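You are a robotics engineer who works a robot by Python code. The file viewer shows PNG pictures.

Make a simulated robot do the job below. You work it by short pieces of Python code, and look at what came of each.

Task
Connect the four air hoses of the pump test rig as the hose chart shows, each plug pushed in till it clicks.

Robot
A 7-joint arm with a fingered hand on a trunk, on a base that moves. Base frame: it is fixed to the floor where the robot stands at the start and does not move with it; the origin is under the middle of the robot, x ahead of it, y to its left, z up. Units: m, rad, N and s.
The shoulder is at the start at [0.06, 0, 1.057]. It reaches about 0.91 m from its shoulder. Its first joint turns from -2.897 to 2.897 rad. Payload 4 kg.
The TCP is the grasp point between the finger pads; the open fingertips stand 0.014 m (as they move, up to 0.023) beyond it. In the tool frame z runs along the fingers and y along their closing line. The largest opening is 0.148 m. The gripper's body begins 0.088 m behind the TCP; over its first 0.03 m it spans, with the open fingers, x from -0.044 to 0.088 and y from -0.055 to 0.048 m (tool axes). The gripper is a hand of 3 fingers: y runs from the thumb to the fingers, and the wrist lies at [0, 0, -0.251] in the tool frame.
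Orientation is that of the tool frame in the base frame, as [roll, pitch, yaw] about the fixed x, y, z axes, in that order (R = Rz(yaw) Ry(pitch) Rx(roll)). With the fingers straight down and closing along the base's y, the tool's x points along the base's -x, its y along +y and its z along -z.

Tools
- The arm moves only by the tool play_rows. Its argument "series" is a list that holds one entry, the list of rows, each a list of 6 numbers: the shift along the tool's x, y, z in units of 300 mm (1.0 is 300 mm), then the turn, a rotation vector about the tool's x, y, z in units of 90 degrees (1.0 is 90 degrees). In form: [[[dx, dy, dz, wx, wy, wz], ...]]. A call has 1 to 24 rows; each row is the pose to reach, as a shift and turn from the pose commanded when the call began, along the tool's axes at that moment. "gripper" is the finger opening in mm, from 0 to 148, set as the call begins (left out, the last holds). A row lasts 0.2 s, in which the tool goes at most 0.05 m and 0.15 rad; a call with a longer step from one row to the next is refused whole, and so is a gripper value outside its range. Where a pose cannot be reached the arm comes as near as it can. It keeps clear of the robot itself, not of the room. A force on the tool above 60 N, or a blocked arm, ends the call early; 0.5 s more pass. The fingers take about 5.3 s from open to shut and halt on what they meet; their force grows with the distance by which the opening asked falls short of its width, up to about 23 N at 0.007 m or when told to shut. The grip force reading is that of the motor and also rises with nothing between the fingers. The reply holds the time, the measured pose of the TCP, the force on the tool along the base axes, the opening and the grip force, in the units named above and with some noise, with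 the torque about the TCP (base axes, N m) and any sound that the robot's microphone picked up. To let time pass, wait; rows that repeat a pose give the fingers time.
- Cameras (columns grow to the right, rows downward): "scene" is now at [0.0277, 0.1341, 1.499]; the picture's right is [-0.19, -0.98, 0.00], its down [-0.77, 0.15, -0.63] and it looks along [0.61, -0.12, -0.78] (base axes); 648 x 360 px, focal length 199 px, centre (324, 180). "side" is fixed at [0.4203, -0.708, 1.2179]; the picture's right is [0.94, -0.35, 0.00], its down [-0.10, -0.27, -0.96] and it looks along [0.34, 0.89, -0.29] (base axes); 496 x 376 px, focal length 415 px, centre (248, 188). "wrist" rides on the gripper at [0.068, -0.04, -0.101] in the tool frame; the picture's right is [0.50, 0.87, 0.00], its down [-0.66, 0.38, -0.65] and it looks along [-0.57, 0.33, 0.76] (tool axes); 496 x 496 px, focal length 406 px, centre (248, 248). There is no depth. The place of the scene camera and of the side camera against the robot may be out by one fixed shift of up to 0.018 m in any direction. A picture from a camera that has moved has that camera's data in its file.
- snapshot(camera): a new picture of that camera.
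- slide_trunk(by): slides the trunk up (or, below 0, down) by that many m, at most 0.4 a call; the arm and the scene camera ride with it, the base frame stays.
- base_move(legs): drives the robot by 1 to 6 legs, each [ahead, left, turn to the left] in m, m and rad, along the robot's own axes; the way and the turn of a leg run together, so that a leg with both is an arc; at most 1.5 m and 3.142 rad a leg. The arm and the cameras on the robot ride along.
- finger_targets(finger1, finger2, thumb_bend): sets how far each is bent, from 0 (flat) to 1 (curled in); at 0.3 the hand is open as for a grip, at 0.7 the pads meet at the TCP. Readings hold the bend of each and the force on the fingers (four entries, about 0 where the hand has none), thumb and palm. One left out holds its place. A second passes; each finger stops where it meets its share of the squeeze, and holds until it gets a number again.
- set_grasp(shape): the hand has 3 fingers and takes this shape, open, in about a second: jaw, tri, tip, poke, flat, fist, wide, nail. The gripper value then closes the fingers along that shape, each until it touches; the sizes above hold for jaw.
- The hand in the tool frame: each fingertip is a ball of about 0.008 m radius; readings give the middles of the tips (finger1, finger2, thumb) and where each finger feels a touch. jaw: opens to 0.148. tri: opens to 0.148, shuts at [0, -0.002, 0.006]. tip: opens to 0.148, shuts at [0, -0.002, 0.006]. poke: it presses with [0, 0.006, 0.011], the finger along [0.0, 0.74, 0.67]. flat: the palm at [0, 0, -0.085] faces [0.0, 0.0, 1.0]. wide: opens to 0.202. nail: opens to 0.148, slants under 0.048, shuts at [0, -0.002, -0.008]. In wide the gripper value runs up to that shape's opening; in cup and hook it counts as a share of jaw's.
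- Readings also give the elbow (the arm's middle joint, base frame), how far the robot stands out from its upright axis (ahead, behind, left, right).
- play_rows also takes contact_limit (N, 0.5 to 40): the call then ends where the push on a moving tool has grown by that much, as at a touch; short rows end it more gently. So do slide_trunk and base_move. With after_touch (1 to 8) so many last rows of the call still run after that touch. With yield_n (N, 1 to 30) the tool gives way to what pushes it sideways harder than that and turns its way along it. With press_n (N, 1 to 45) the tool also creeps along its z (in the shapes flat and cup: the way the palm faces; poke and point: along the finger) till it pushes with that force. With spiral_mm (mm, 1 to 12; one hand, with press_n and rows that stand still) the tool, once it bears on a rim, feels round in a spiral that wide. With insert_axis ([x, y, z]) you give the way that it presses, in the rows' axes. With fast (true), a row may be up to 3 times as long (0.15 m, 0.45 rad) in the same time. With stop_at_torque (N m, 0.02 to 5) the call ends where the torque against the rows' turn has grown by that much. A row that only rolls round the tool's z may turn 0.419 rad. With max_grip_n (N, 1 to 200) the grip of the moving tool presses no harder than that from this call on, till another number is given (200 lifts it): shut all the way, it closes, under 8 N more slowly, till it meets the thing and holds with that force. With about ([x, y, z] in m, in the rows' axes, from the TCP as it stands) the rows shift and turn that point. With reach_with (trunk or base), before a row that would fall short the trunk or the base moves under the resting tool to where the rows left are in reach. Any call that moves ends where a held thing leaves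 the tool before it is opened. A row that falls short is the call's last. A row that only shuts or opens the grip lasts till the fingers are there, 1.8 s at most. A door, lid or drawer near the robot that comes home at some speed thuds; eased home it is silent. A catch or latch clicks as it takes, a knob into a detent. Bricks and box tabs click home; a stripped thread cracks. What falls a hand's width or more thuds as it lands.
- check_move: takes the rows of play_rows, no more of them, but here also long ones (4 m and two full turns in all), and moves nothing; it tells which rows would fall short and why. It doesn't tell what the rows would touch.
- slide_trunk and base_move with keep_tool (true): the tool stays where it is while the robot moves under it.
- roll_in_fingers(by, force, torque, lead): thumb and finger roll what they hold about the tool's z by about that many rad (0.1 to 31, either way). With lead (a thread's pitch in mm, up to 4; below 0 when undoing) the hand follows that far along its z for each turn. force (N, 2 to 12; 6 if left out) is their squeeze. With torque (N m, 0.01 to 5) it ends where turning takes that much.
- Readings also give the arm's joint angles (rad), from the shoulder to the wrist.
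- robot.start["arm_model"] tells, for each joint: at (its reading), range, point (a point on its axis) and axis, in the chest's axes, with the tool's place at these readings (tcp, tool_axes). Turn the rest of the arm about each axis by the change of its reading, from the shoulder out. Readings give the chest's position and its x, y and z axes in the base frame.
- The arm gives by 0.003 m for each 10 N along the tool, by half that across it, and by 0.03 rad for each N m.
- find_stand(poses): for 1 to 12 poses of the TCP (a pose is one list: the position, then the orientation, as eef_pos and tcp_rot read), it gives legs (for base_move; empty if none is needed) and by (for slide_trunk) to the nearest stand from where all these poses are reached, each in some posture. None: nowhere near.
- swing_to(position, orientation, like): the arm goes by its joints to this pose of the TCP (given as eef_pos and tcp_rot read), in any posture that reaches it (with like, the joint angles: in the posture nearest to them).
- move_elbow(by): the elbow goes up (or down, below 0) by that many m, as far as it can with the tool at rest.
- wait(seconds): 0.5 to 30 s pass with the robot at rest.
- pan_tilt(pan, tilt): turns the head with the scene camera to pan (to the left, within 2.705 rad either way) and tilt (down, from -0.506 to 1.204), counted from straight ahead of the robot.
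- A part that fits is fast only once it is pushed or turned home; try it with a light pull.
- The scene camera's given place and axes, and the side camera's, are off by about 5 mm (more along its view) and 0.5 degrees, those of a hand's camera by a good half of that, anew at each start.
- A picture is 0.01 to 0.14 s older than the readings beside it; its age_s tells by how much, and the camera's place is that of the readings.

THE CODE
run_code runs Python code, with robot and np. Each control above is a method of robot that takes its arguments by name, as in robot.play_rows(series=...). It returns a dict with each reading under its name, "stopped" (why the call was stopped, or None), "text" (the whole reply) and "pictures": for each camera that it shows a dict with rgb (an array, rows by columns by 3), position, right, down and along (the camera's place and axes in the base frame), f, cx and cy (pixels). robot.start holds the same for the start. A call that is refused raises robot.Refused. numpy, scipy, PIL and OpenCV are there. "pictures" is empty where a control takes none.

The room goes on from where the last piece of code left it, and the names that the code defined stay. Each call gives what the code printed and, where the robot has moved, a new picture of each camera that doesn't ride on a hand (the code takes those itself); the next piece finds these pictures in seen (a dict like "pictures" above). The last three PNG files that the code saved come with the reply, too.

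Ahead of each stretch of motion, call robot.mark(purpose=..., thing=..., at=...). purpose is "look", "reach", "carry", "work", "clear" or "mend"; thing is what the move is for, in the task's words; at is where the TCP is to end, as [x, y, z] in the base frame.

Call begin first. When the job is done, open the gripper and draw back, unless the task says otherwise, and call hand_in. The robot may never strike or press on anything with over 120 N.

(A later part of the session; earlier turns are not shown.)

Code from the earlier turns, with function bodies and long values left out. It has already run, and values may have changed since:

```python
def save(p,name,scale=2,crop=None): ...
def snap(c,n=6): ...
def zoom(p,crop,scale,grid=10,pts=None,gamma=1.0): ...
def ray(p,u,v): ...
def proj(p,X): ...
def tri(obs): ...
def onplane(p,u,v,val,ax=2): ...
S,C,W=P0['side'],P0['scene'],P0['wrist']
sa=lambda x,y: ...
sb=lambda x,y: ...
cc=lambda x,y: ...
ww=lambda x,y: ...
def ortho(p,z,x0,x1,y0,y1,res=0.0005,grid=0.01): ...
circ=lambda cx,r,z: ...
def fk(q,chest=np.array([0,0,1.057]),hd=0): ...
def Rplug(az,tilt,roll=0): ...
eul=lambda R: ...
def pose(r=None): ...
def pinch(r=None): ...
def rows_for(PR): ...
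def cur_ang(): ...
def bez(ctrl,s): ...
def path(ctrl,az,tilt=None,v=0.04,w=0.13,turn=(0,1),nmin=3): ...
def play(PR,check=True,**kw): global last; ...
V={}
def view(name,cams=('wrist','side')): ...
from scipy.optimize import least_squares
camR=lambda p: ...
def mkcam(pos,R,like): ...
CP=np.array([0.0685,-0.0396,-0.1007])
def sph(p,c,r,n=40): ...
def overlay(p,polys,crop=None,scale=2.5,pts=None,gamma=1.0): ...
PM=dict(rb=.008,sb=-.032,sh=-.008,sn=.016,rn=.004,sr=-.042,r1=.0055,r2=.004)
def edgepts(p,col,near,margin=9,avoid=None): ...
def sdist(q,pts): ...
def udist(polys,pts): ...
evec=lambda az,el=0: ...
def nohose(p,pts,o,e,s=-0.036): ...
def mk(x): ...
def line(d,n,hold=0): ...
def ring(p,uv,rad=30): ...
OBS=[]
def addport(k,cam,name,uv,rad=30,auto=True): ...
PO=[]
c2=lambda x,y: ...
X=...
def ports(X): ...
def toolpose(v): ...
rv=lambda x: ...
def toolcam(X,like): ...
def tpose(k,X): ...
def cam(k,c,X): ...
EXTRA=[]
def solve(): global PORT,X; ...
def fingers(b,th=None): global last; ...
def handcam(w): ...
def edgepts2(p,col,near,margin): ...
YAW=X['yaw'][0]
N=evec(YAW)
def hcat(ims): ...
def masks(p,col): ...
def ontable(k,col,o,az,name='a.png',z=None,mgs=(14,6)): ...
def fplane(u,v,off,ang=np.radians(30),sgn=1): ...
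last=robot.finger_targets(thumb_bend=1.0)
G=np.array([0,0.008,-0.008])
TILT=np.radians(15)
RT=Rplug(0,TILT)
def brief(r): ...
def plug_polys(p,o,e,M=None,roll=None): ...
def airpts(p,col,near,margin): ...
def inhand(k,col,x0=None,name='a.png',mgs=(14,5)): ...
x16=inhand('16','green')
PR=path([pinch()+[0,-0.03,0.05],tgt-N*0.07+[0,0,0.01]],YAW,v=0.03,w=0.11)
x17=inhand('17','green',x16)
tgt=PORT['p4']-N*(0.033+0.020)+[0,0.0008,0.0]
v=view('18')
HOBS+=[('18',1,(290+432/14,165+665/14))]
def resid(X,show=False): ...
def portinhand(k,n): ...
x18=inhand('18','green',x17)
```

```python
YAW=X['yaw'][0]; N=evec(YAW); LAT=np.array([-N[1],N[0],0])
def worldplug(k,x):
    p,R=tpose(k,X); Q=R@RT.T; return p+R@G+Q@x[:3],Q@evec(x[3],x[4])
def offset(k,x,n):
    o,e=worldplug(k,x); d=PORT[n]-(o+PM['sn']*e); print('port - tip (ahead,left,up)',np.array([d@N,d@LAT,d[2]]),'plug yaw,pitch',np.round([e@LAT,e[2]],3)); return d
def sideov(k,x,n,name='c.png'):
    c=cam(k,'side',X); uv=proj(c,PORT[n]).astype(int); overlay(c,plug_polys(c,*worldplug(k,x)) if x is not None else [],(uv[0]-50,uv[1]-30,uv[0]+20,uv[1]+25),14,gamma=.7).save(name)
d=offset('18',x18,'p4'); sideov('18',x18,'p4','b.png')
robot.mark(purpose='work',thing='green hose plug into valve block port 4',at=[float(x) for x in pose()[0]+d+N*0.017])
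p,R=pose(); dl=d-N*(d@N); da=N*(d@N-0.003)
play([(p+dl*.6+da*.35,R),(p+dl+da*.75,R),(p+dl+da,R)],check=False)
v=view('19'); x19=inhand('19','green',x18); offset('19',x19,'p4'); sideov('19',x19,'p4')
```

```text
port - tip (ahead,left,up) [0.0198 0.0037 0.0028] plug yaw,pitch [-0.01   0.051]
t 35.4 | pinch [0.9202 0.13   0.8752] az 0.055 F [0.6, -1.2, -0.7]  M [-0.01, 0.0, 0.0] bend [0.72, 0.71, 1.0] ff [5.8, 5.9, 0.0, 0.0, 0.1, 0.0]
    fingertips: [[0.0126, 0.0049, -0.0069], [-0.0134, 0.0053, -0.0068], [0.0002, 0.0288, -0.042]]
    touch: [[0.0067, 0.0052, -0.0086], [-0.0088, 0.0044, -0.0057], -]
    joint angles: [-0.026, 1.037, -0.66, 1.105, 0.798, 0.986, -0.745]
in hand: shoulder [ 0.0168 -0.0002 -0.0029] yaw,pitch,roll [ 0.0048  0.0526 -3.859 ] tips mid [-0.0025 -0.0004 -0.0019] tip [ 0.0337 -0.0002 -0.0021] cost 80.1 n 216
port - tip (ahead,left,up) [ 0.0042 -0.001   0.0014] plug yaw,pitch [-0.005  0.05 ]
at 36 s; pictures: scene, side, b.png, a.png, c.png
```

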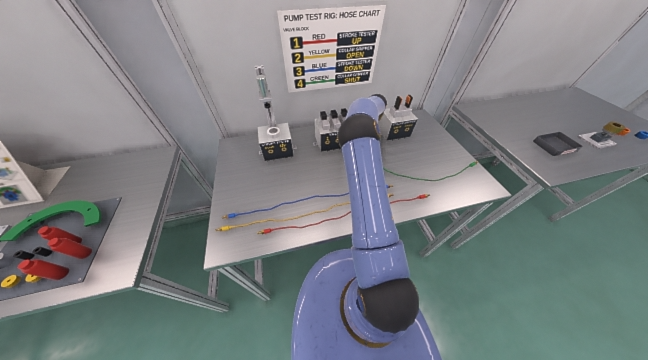

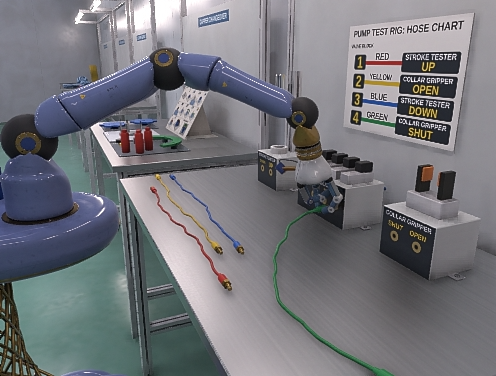

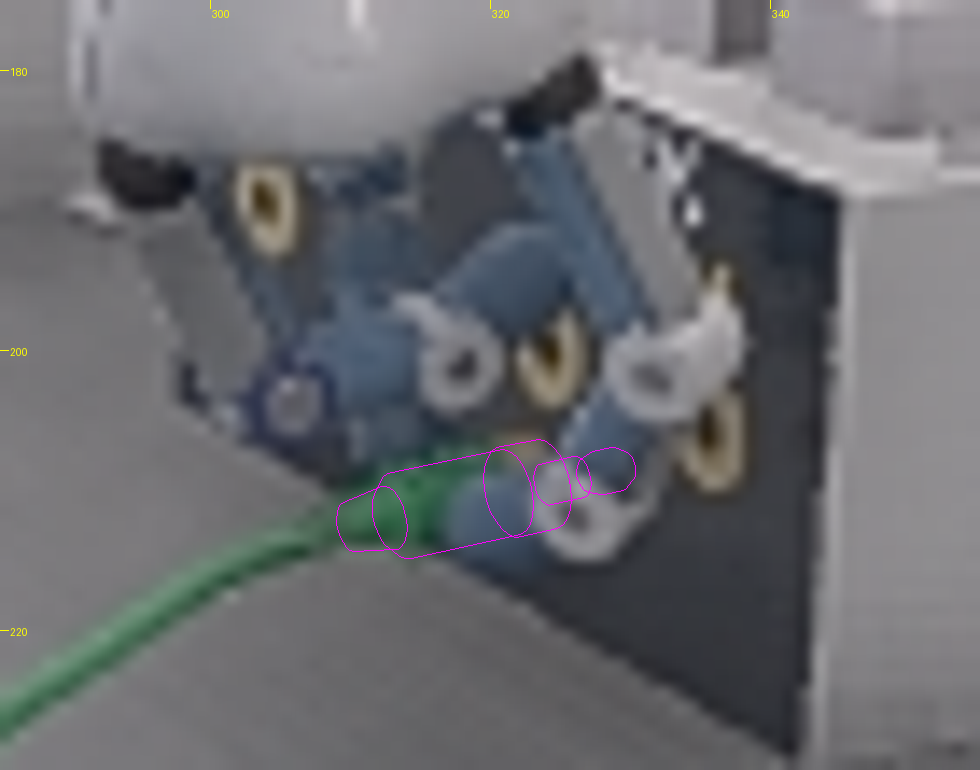

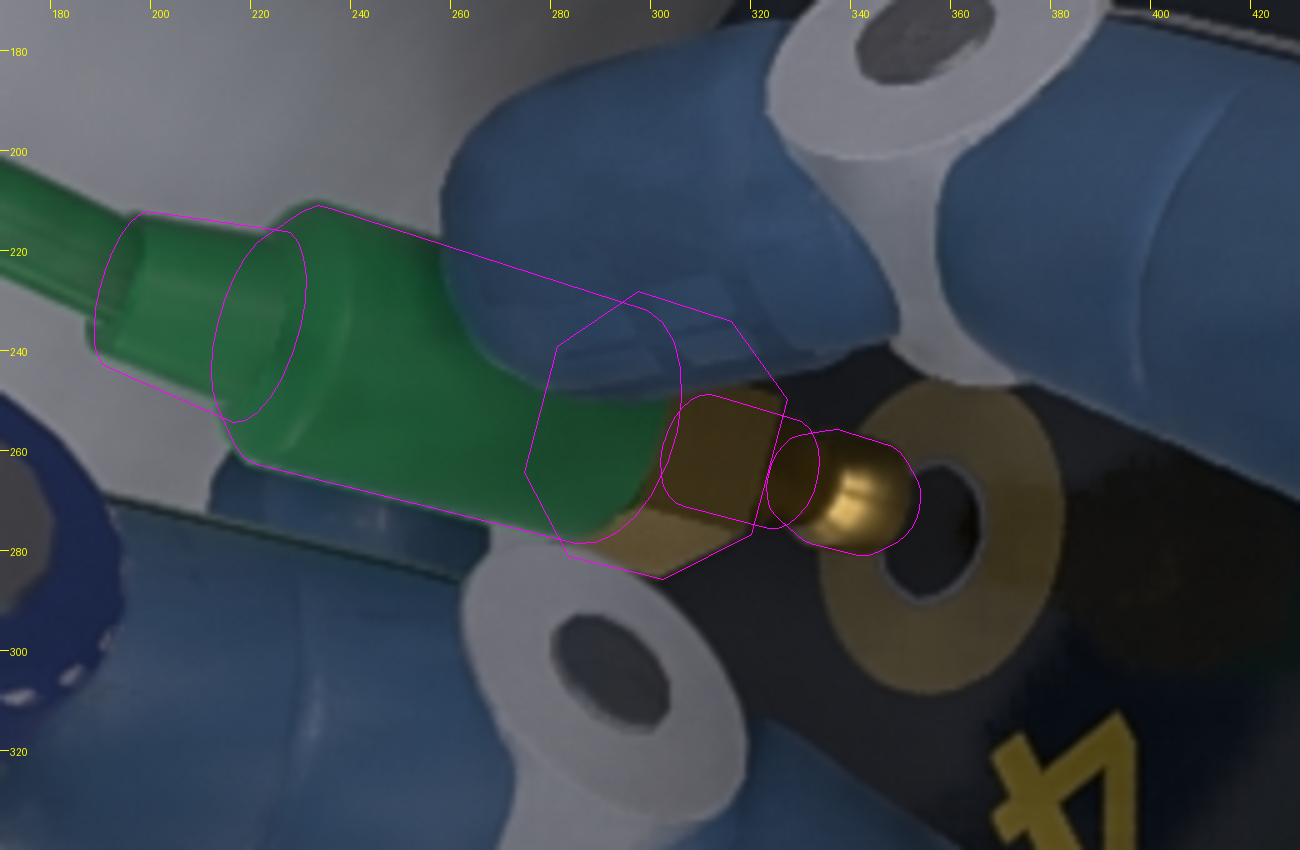

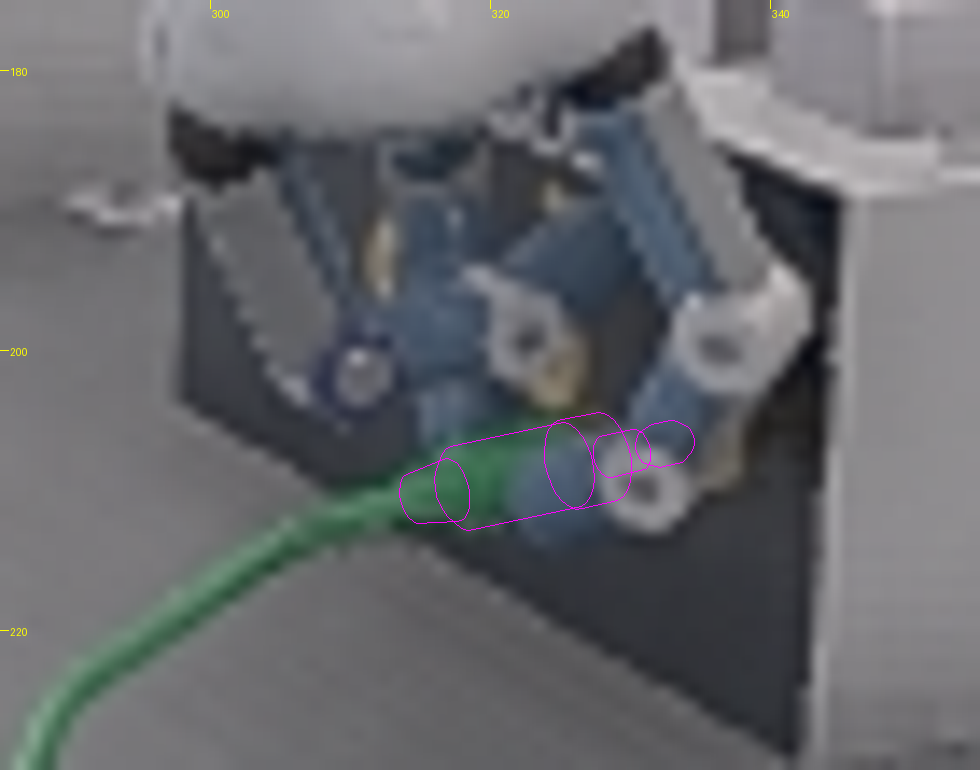

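```python
def fixview(k,n,uv,sig=.0007):
    def f(d):
        X['n'+k]=d; return np.r_[(proj(cam(k,'wrist',X),PORT[n])-uv)/.3,d/[sig,sig,.0006,.0015,.0015,.0015]]
    s=least_squares(f,np.zeros(6),x_scale=.001); X['n'+k]=s.x; OBS.append((k,'wrist',n,np.array(uv))); print('view shift',s.x[:3])
fixview('19','p4',(356.7,276.5)); d=offset('19',x19,'p4')
p,R=pose(); dl=d-N*(d@N); a0=d@N
play([(p+dl+N*s,R) for s in np.arange(0.001,a0+0.013,0.002)],check=False,contact_limit=3.0)
v=view('20'); x20=inhand('20','green',x19); offset('20',x20,'p4'); sideov('20',x20,'p4')
```

```text
view shift [ 0.0002 -0.0003  0.0004]
port - tip (ahead,left,up) [ 0.004  -0.0006  0.0011] plug yaw,pitch [-0.005  0.05 ]
t 37.5 | pinch [0.9298 0.1316 0.878 ] az 0.055 F [-1.0, -0.8, 0.0]  M [0.03, 0.01, 0.03] bend [0.72, 0.72, 1.0] ff [6.3, 6.4, 0.1, 0.0, 0.1, 0.0]
    fingertips: [[0.0136, 0.0041, -0.0084], [-0.0131, 0.0038, -0.0063], [0.0002, 0.0288, -0.042]]
    touch: [[0.0075, 0.0042, -0.0086], [-0.0083, 0.004, -0.0062], -]
    joint angles: [-0.017, 1.054, -0.658, 1.056, 0.792, 1.005, -0.723]
    stopped in row 7: the force on the tool changed by as much as was asked; the commanded pose now lies on the row's line, as far along as the tool got
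in hand: shoulder [0.014  0.0036 0.0015] yaw,pitch,roll [0.1835 0.247  0.6354] tips mid [-0.0037  0.0002 -0.0017] tip [0.0302 0.0066 0.0056] cost 125.6 n 247
port - tip (ahead,left,up) [-0.0009 -0.0092 -0.0088] plug yaw,pitch [0.167 0.245]
at 37 s; pictures: scene, side, a.png, c.png
```

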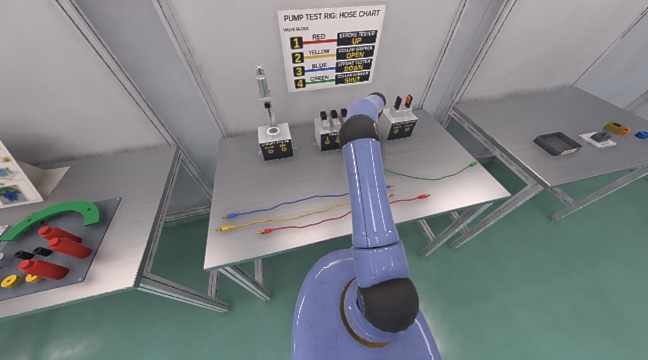

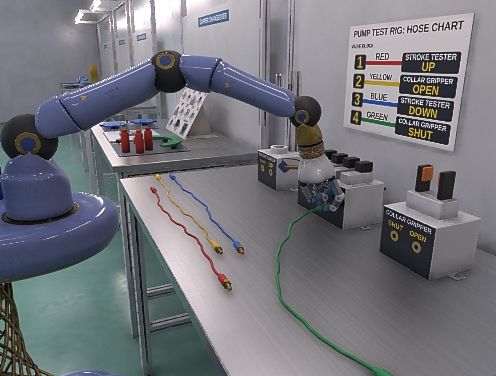

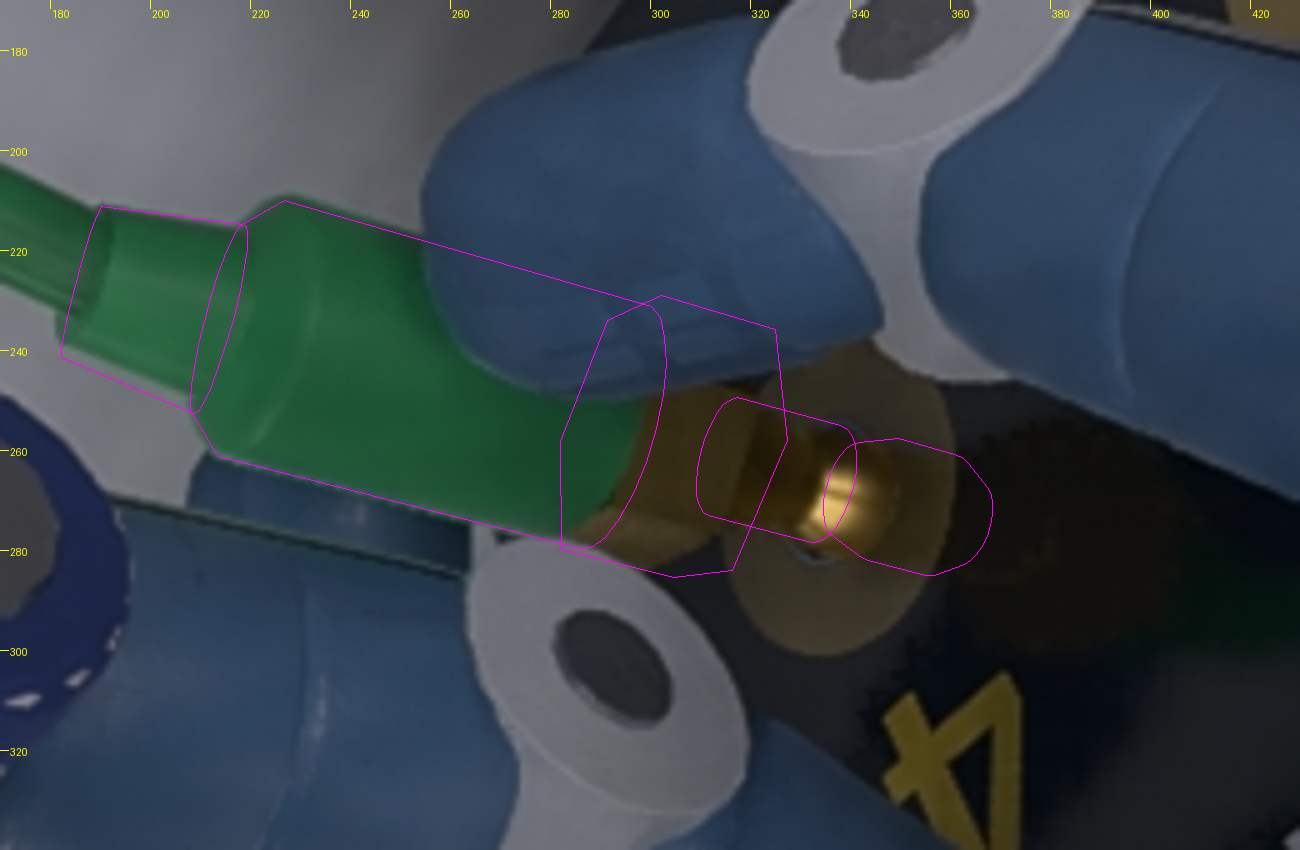

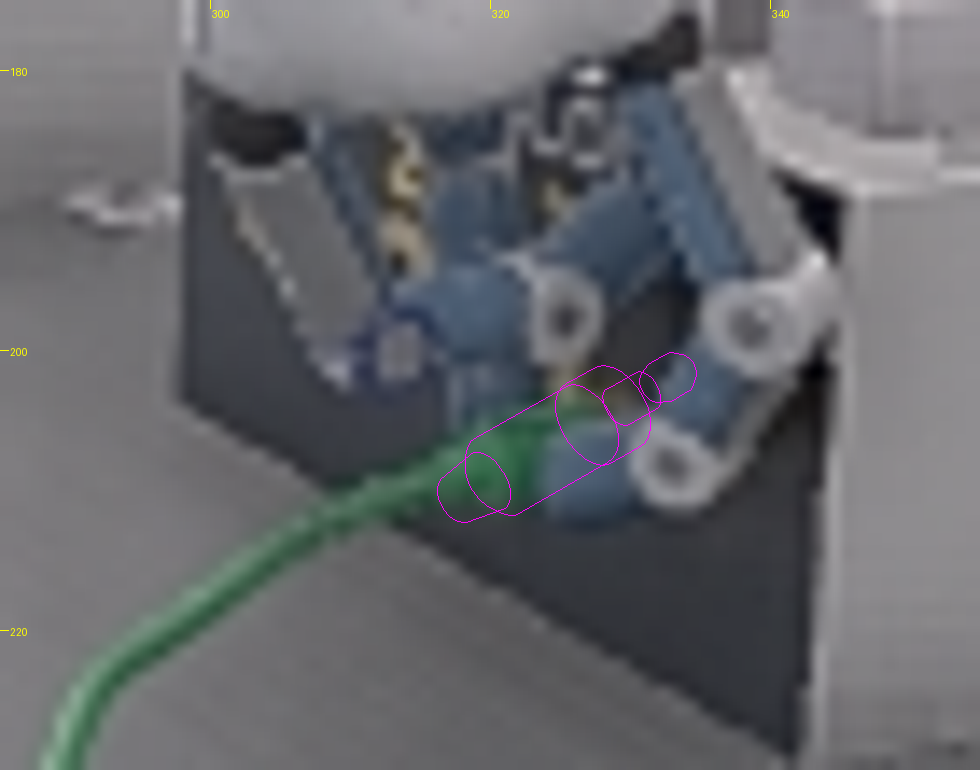

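```python
w=snap('wrist',12)
hcat([zoom(V['19']['wrist'],(300,235,385,315),9,gamma=.55),zoom(w,(290,230,375,310),9,gamma=.55)]).save('a.png')
for k in ['18','19','20']:
    rr=V[k]['r']; ca=np.array(rr['chest axes']); p,R,_=fk(rr['joint angles'],np.array([0.2173,0.2968,1.0578]),0.0076); w_=V[k]['wrist']
    print(k,pinch(rr),p+R@G,w_['position']+pose(rr)[1]@(G-CP),rr['chest position'],cur_ang())
xx=x19.copy(); xx[0]-=.0013
fixview('20','p4',(337.5,268.7)); offset('20',xx,'p4'); sideov('20',xx,'p4')
```

```text
18 [0.905  0.1244 0.8749] [0.9042 0.125  0.8756] [0.9051 0.1245 0.8734] [0.2178, 0.2953, 1.0569] (np.float64(0.055203673205103124), np.float64(0.2625937816837118))
19 [0.9202 0.13   0.8752] [0.9201 0.1314 0.877 ] [0.9205 0.1292 0.8757] [0.2178, 0.2953, 1.0569] (np.float64(0.055203673205103124), np.float64(0.2625937816837118))
20 [0.9298 0.1316 0.878 ] [0.9281 0.1326 0.88  ] [0.9278 0.1315 0.8778] [0.2177, 0.2953, 1.0569] (np.float64(0.055203673205103124), np.float64(0.2625937816837118))
view shift [-0.0007 -0.0013  0.0001]
port - tip (ahead,left,up) [-0.0023 -0.0011 -0.0012] plug yaw,pitch [-0.005  0.053]
at 37 s; pictures: a.png, c.png
```

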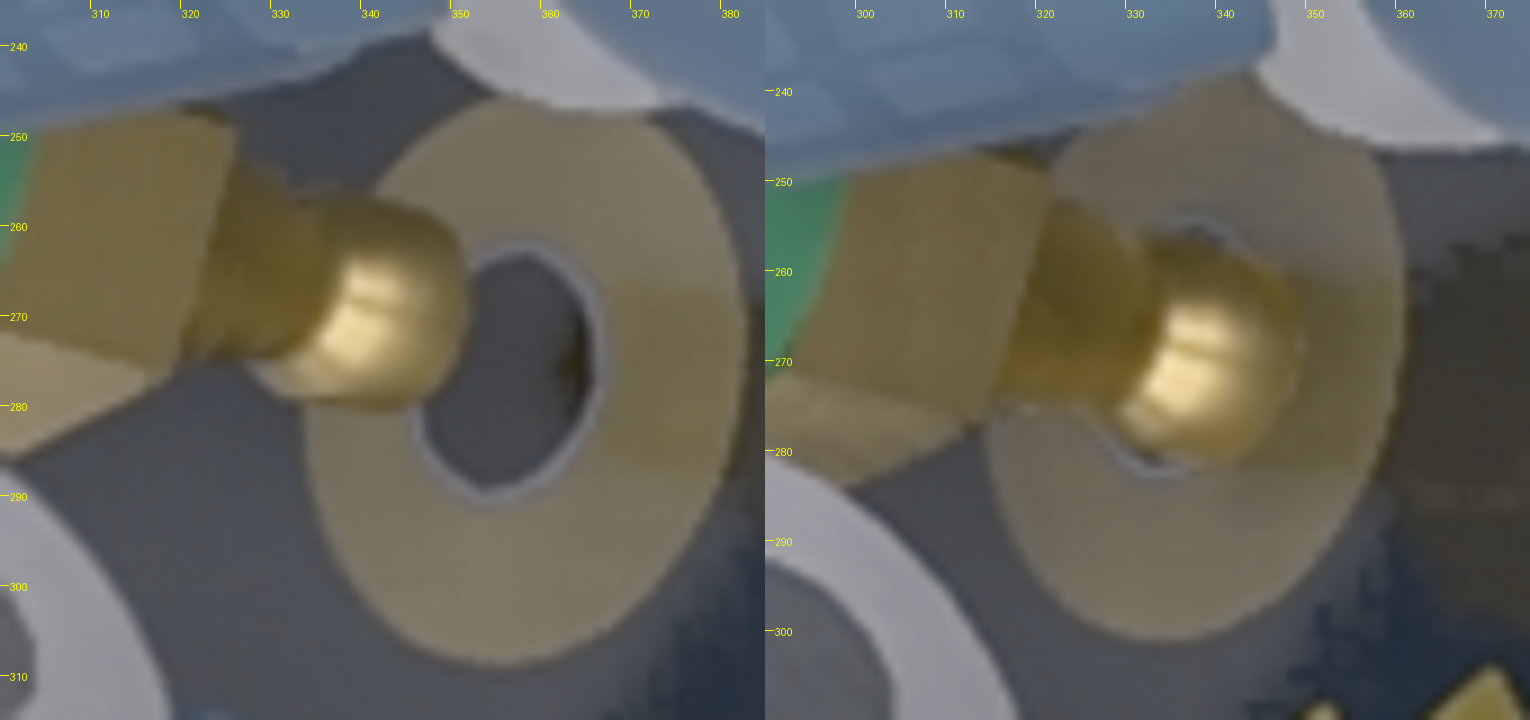

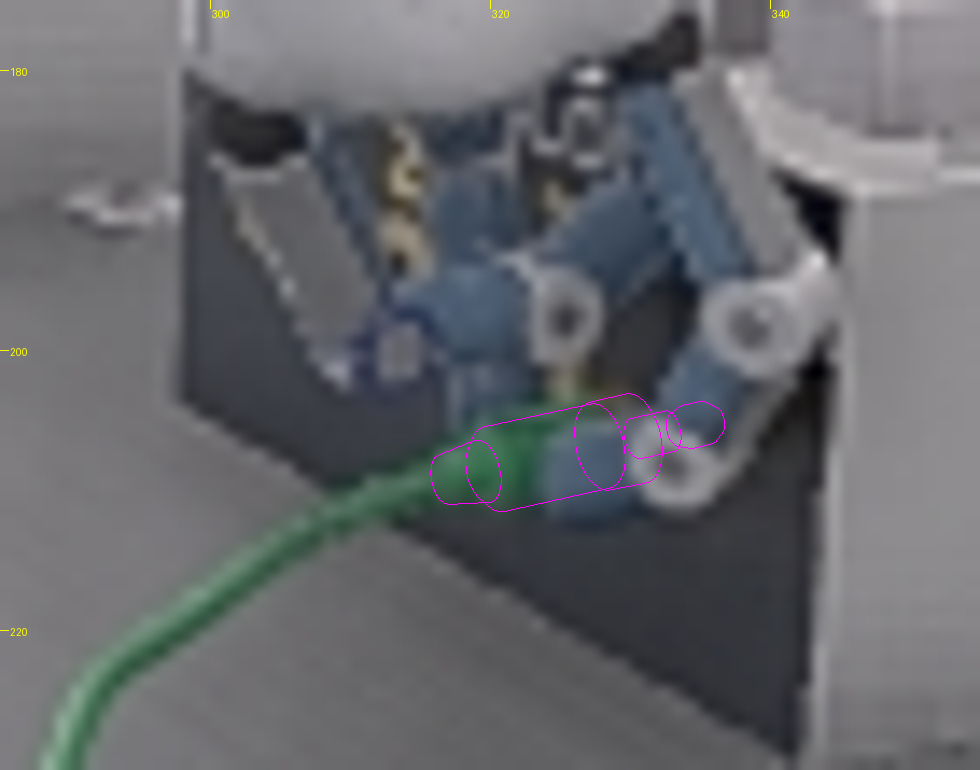

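```python
OBS.pop(); fixview('20','p4',(335.4,268.6)); offset('20',xx,'p4')
p,R=pose(); dl=-0.0016*LAT+[0,0,-0.0022]
play([(p+dl*.6,R),(p+dl,R)]+[(p+dl+N*s,R) for s in np.arange(0.002,0.0125,0.002)],check=False,contact_limit=4.0)
def close(k,name='a.png'):
    v=view(k); zoom(v['wrist'],(170,170,410,340),5.5,gamma=.6).save(name); return v
close('21'); offset('21',xx,'p4'); sideov('21',xx,'p4')
```

```text
view shift [-0.0003 -0.0009  0.0003]
port - tip (ahead,left,up) [-0.0028 -0.0015 -0.0014] plug yaw,pitch [-0.005  0.053]
t 39.5 | pinch [0.9346 0.1286 0.8772] az 0.056 F [-1.9, -0.3, -0.7]  M [0.0, -0.03, 0.04] bend [0.72, 0.72, 1.0] ff [6.4, 6.6, 0.1, 0.0, 0.0, 0.0]
    fingertips: [[0.0136, 0.0041, -0.0084], [-0.0125, 0.0032, -0.0075], [0.0002, 0.0288, -0.042]]
    touch: [[0.0067, 0.0042, -0.0073], [-0.0078, 0.003, -0.0075], -]
    joint angles: [-0.002, 1.079, -0.654, 1.007, 0.789, 1.021, -0.705]
    stopped in row 8: the force on the tool changed by as much as was asked; the commanded pose now lies on the row's line, as far along as the tool got
port - tip (ahead,left,up) [-0.0084  0.0006 -0.0001] plug yaw,pitch [-0.004  0.053]
at 40 s; pictures: scene, side, a.png, c.png
```

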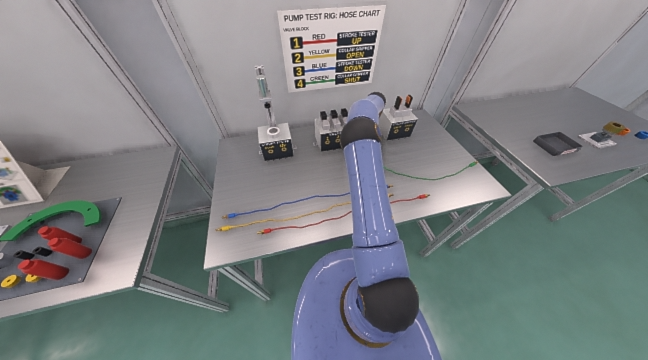

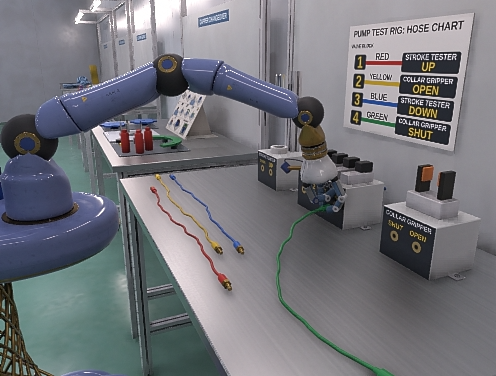

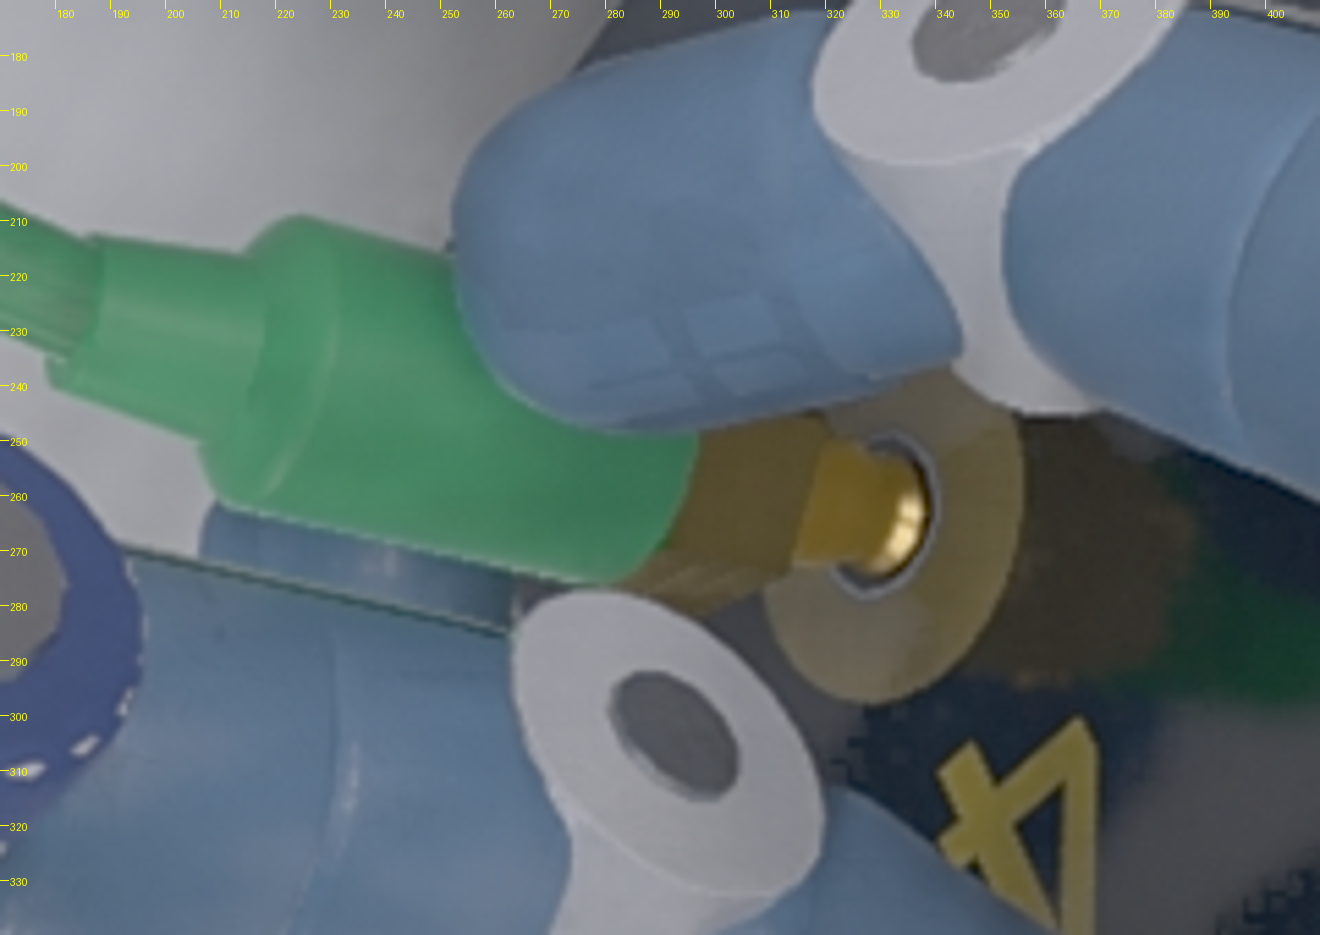

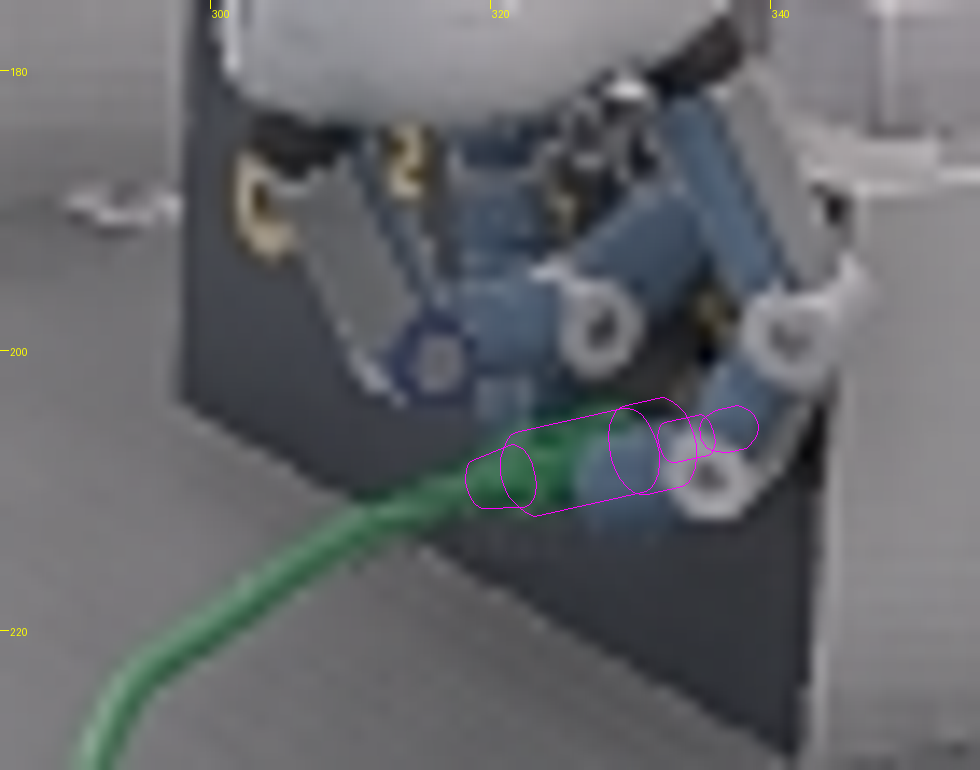

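```python
def settilt(t):
    global TILT,RT
    TILT=np.radians(t); RT=Rplug(0,TILT)
p,R=pose(); m=np.mean(last['fingertips'][:2],0); c=p+R@m
PR=[]
for s in (0.15,0.38,0.62,0.85,1):
    Q=rv(-LAT*np.radians(16)*s)@R; PR.append((c+N*0.001*s-Q@m,Q))
play(PR,check=False); settilt(31); print(cur_ang())
close('22'); sideov('22',None,'p4')
```

```text
t 40.9 | pinch [0.9343 0.1291 0.8772] az 0.062 F [-1.6, -1.3, -1.5]  M [0.01, -0.02, 0.0] bend [0.72, 0.72, 1.0] ff [6.3, 6.6, 0.0, 0.0, 0.0, 0.0]
    fingertips: [[0.0136, 0.0041, -0.0084], [-0.0125, 0.0032, -0.0075], [-0.0004, 0.0285, -0.0415]]
    touch: [[0.0076, 0.0041, -0.0071], [-0.0075, 0.0035, -0.0075], -]
    joint angles: [0.052, 0.899, -0.452, 1.384, 1.028, 0.604, -1.094]
(np.float64(0.06220367320510333), np.float64(0.5396034530161351))
at 41 s; pictures: scene, side, a.png, c.png
```

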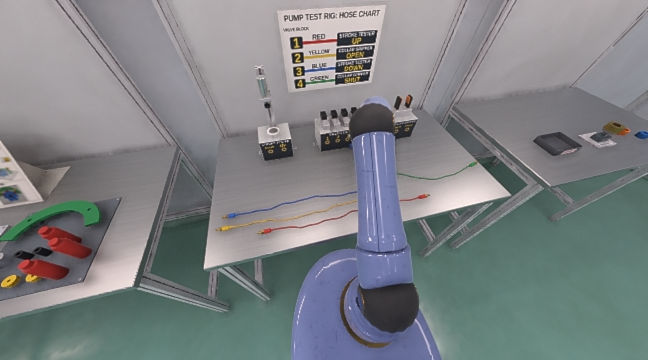

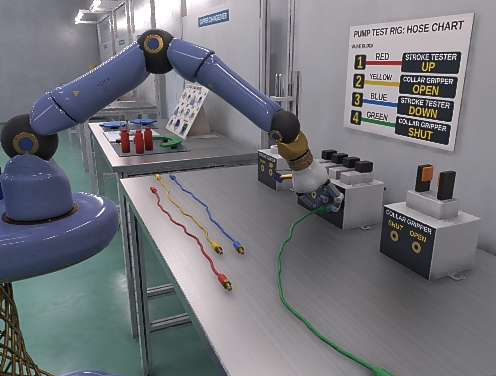

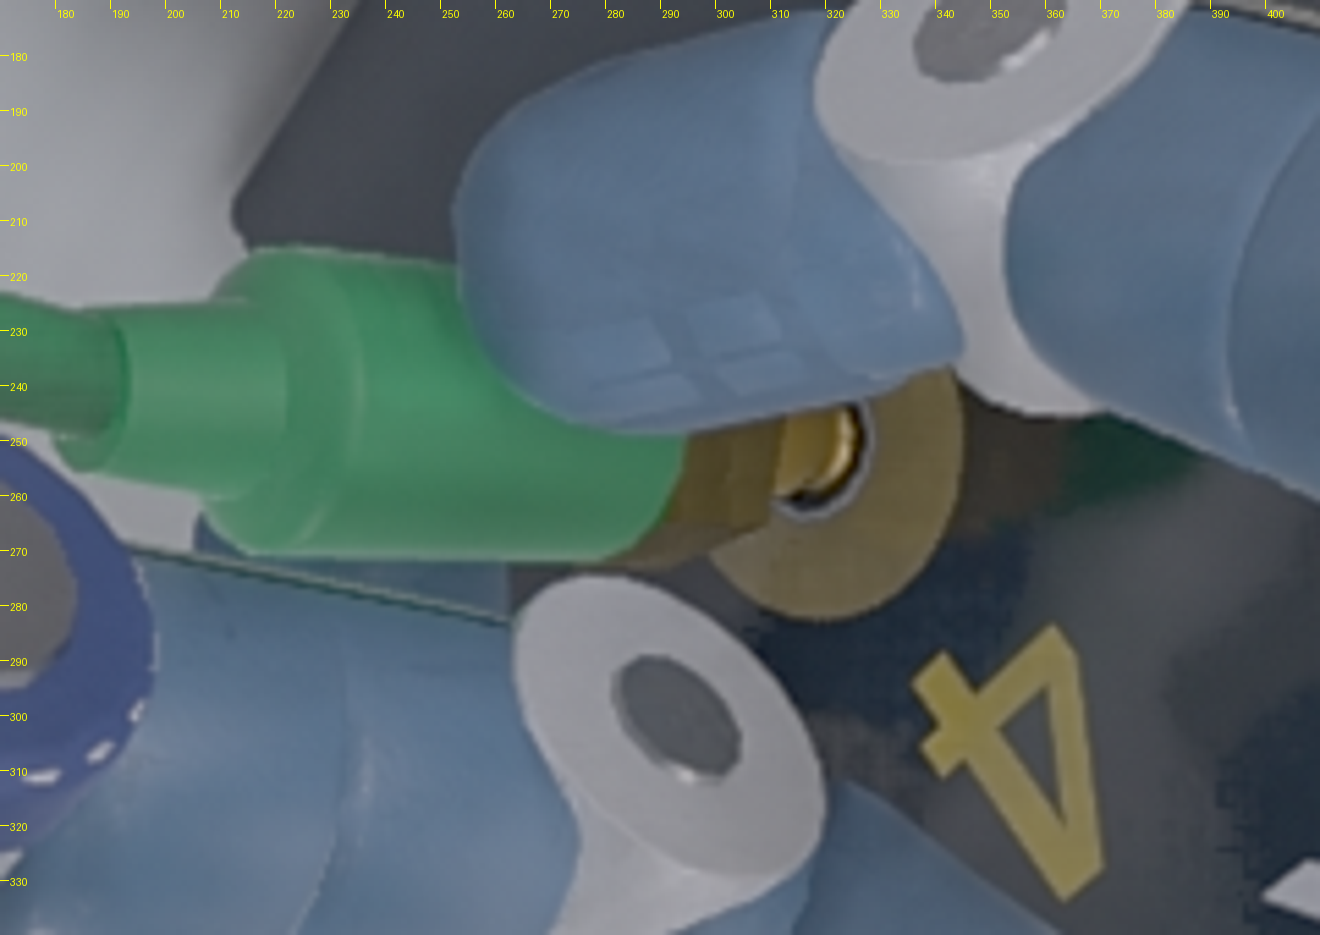

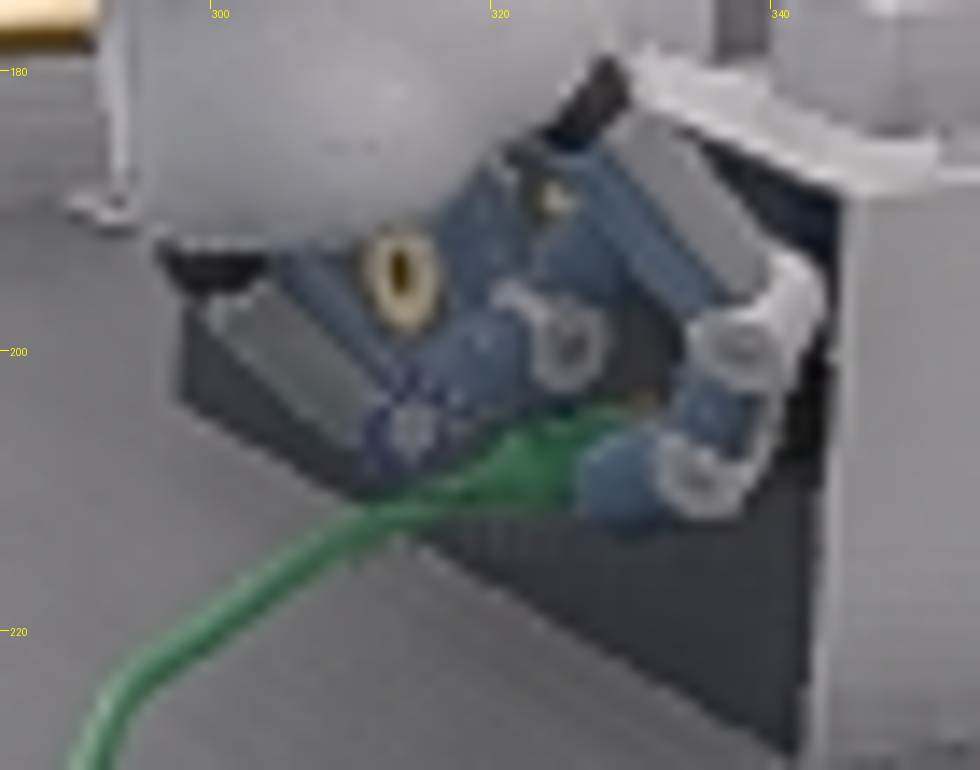

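```python
play(line(N*0.014+[0,0,-0.0005],7),check=False,contact_limit=10.0)
close('23'); sideov('23',None,'p4')
```

```text
t 42.6 | pinch [0.9477 0.1296 0.8774] az 0.062 F [-6.1, 0.7, 1.3]  M [0.01, -0.06, -0.01] bend [0.73, 0.73, 1.0] ff [8.1, 6.9, 0.1, 0.1, 0.1, 0.1]
    fingertips: [[0.013, 0.0028, -0.008], [-0.0125, 0.0011, -0.008], [-0.0004, 0.0285, -0.0415]]
    touch: [[0.008, 0.0033, -0.0087], [-0.0073, 0.0024, -0.0083], -]
    joint angles: [0.051, 0.937, -0.466, 1.311, 1.007, 0.632, -1.044]
at 43 s; pictures: scene, side, a.png, c.png
```

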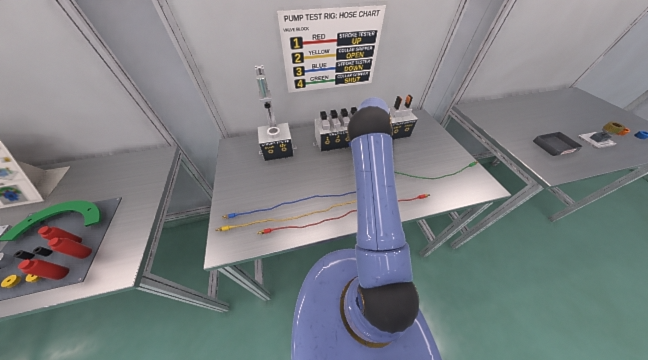

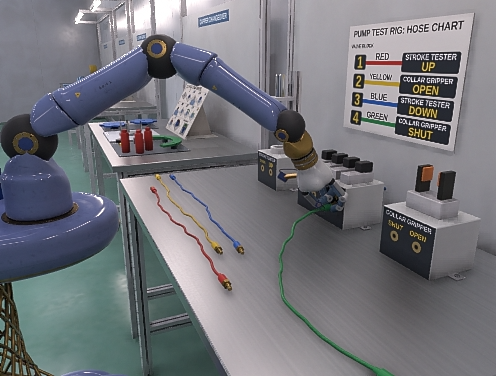

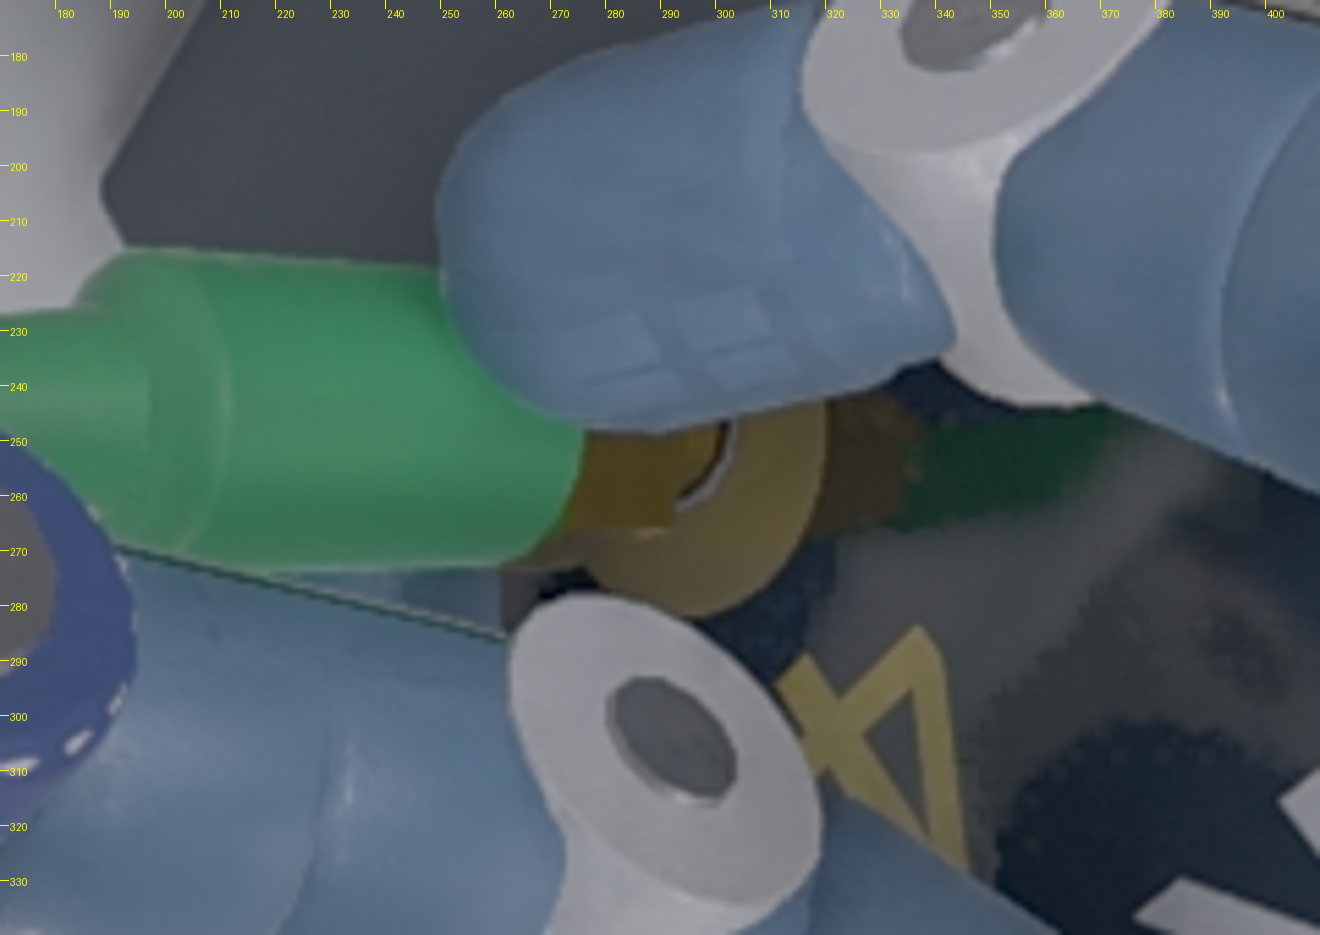

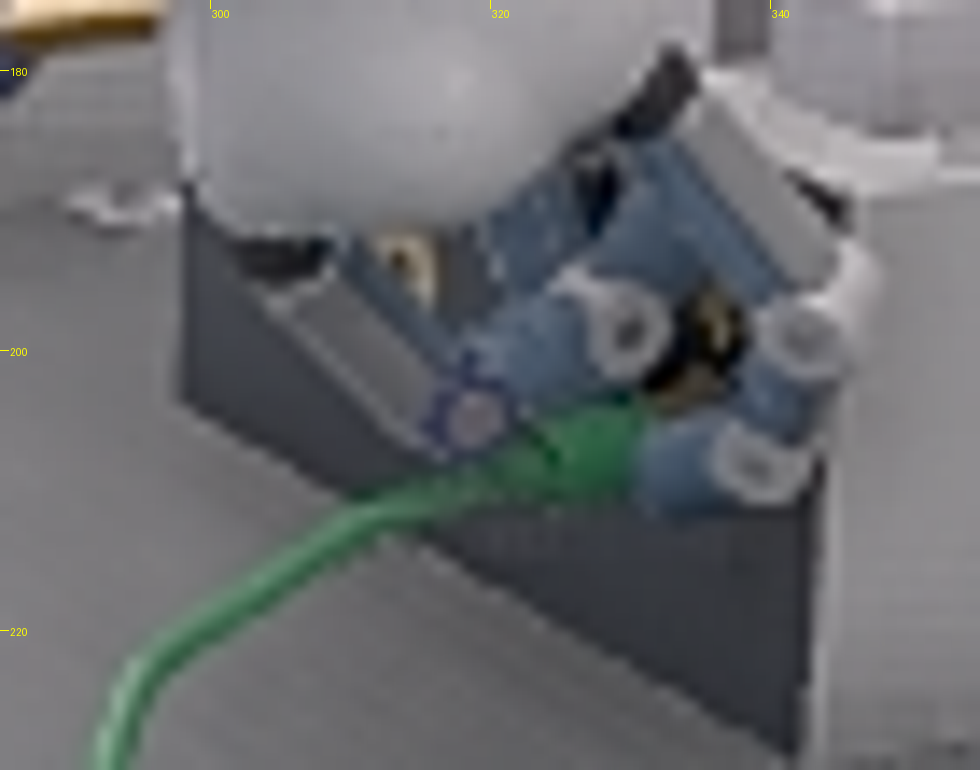

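```python
play(line(-N*0.004,2,1),check=False,max_grip_n=1)
close('24'); sideov('24',None,'p4')
```

```text
t 43.4 | pinch [0.9453 0.1309 0.8781] az 0.061 F [-0.9, -0.7, 1.2]  M [-0.01, 0.01, -0.01] bend [0.72, 0.72, 1.0] ff [4.3, 4.7, 0.0, 0.0, 0.0, 0.1]
    fingertips: [[0.013, 0.0028, -0.008], [-0.0135, 0.003, -0.0065], [0.0001, 0.0269, -0.0396]]
    touch: [[0.0075, 0.0021, -0.0081], [-0.0083, 0.0034, -0.0062], -]
    joint angles: [0.051, 0.929, -0.461, 1.326, 1.011, 0.623, -1.052]
at 43 s; pictures: scene, side, a.png, c.png
```

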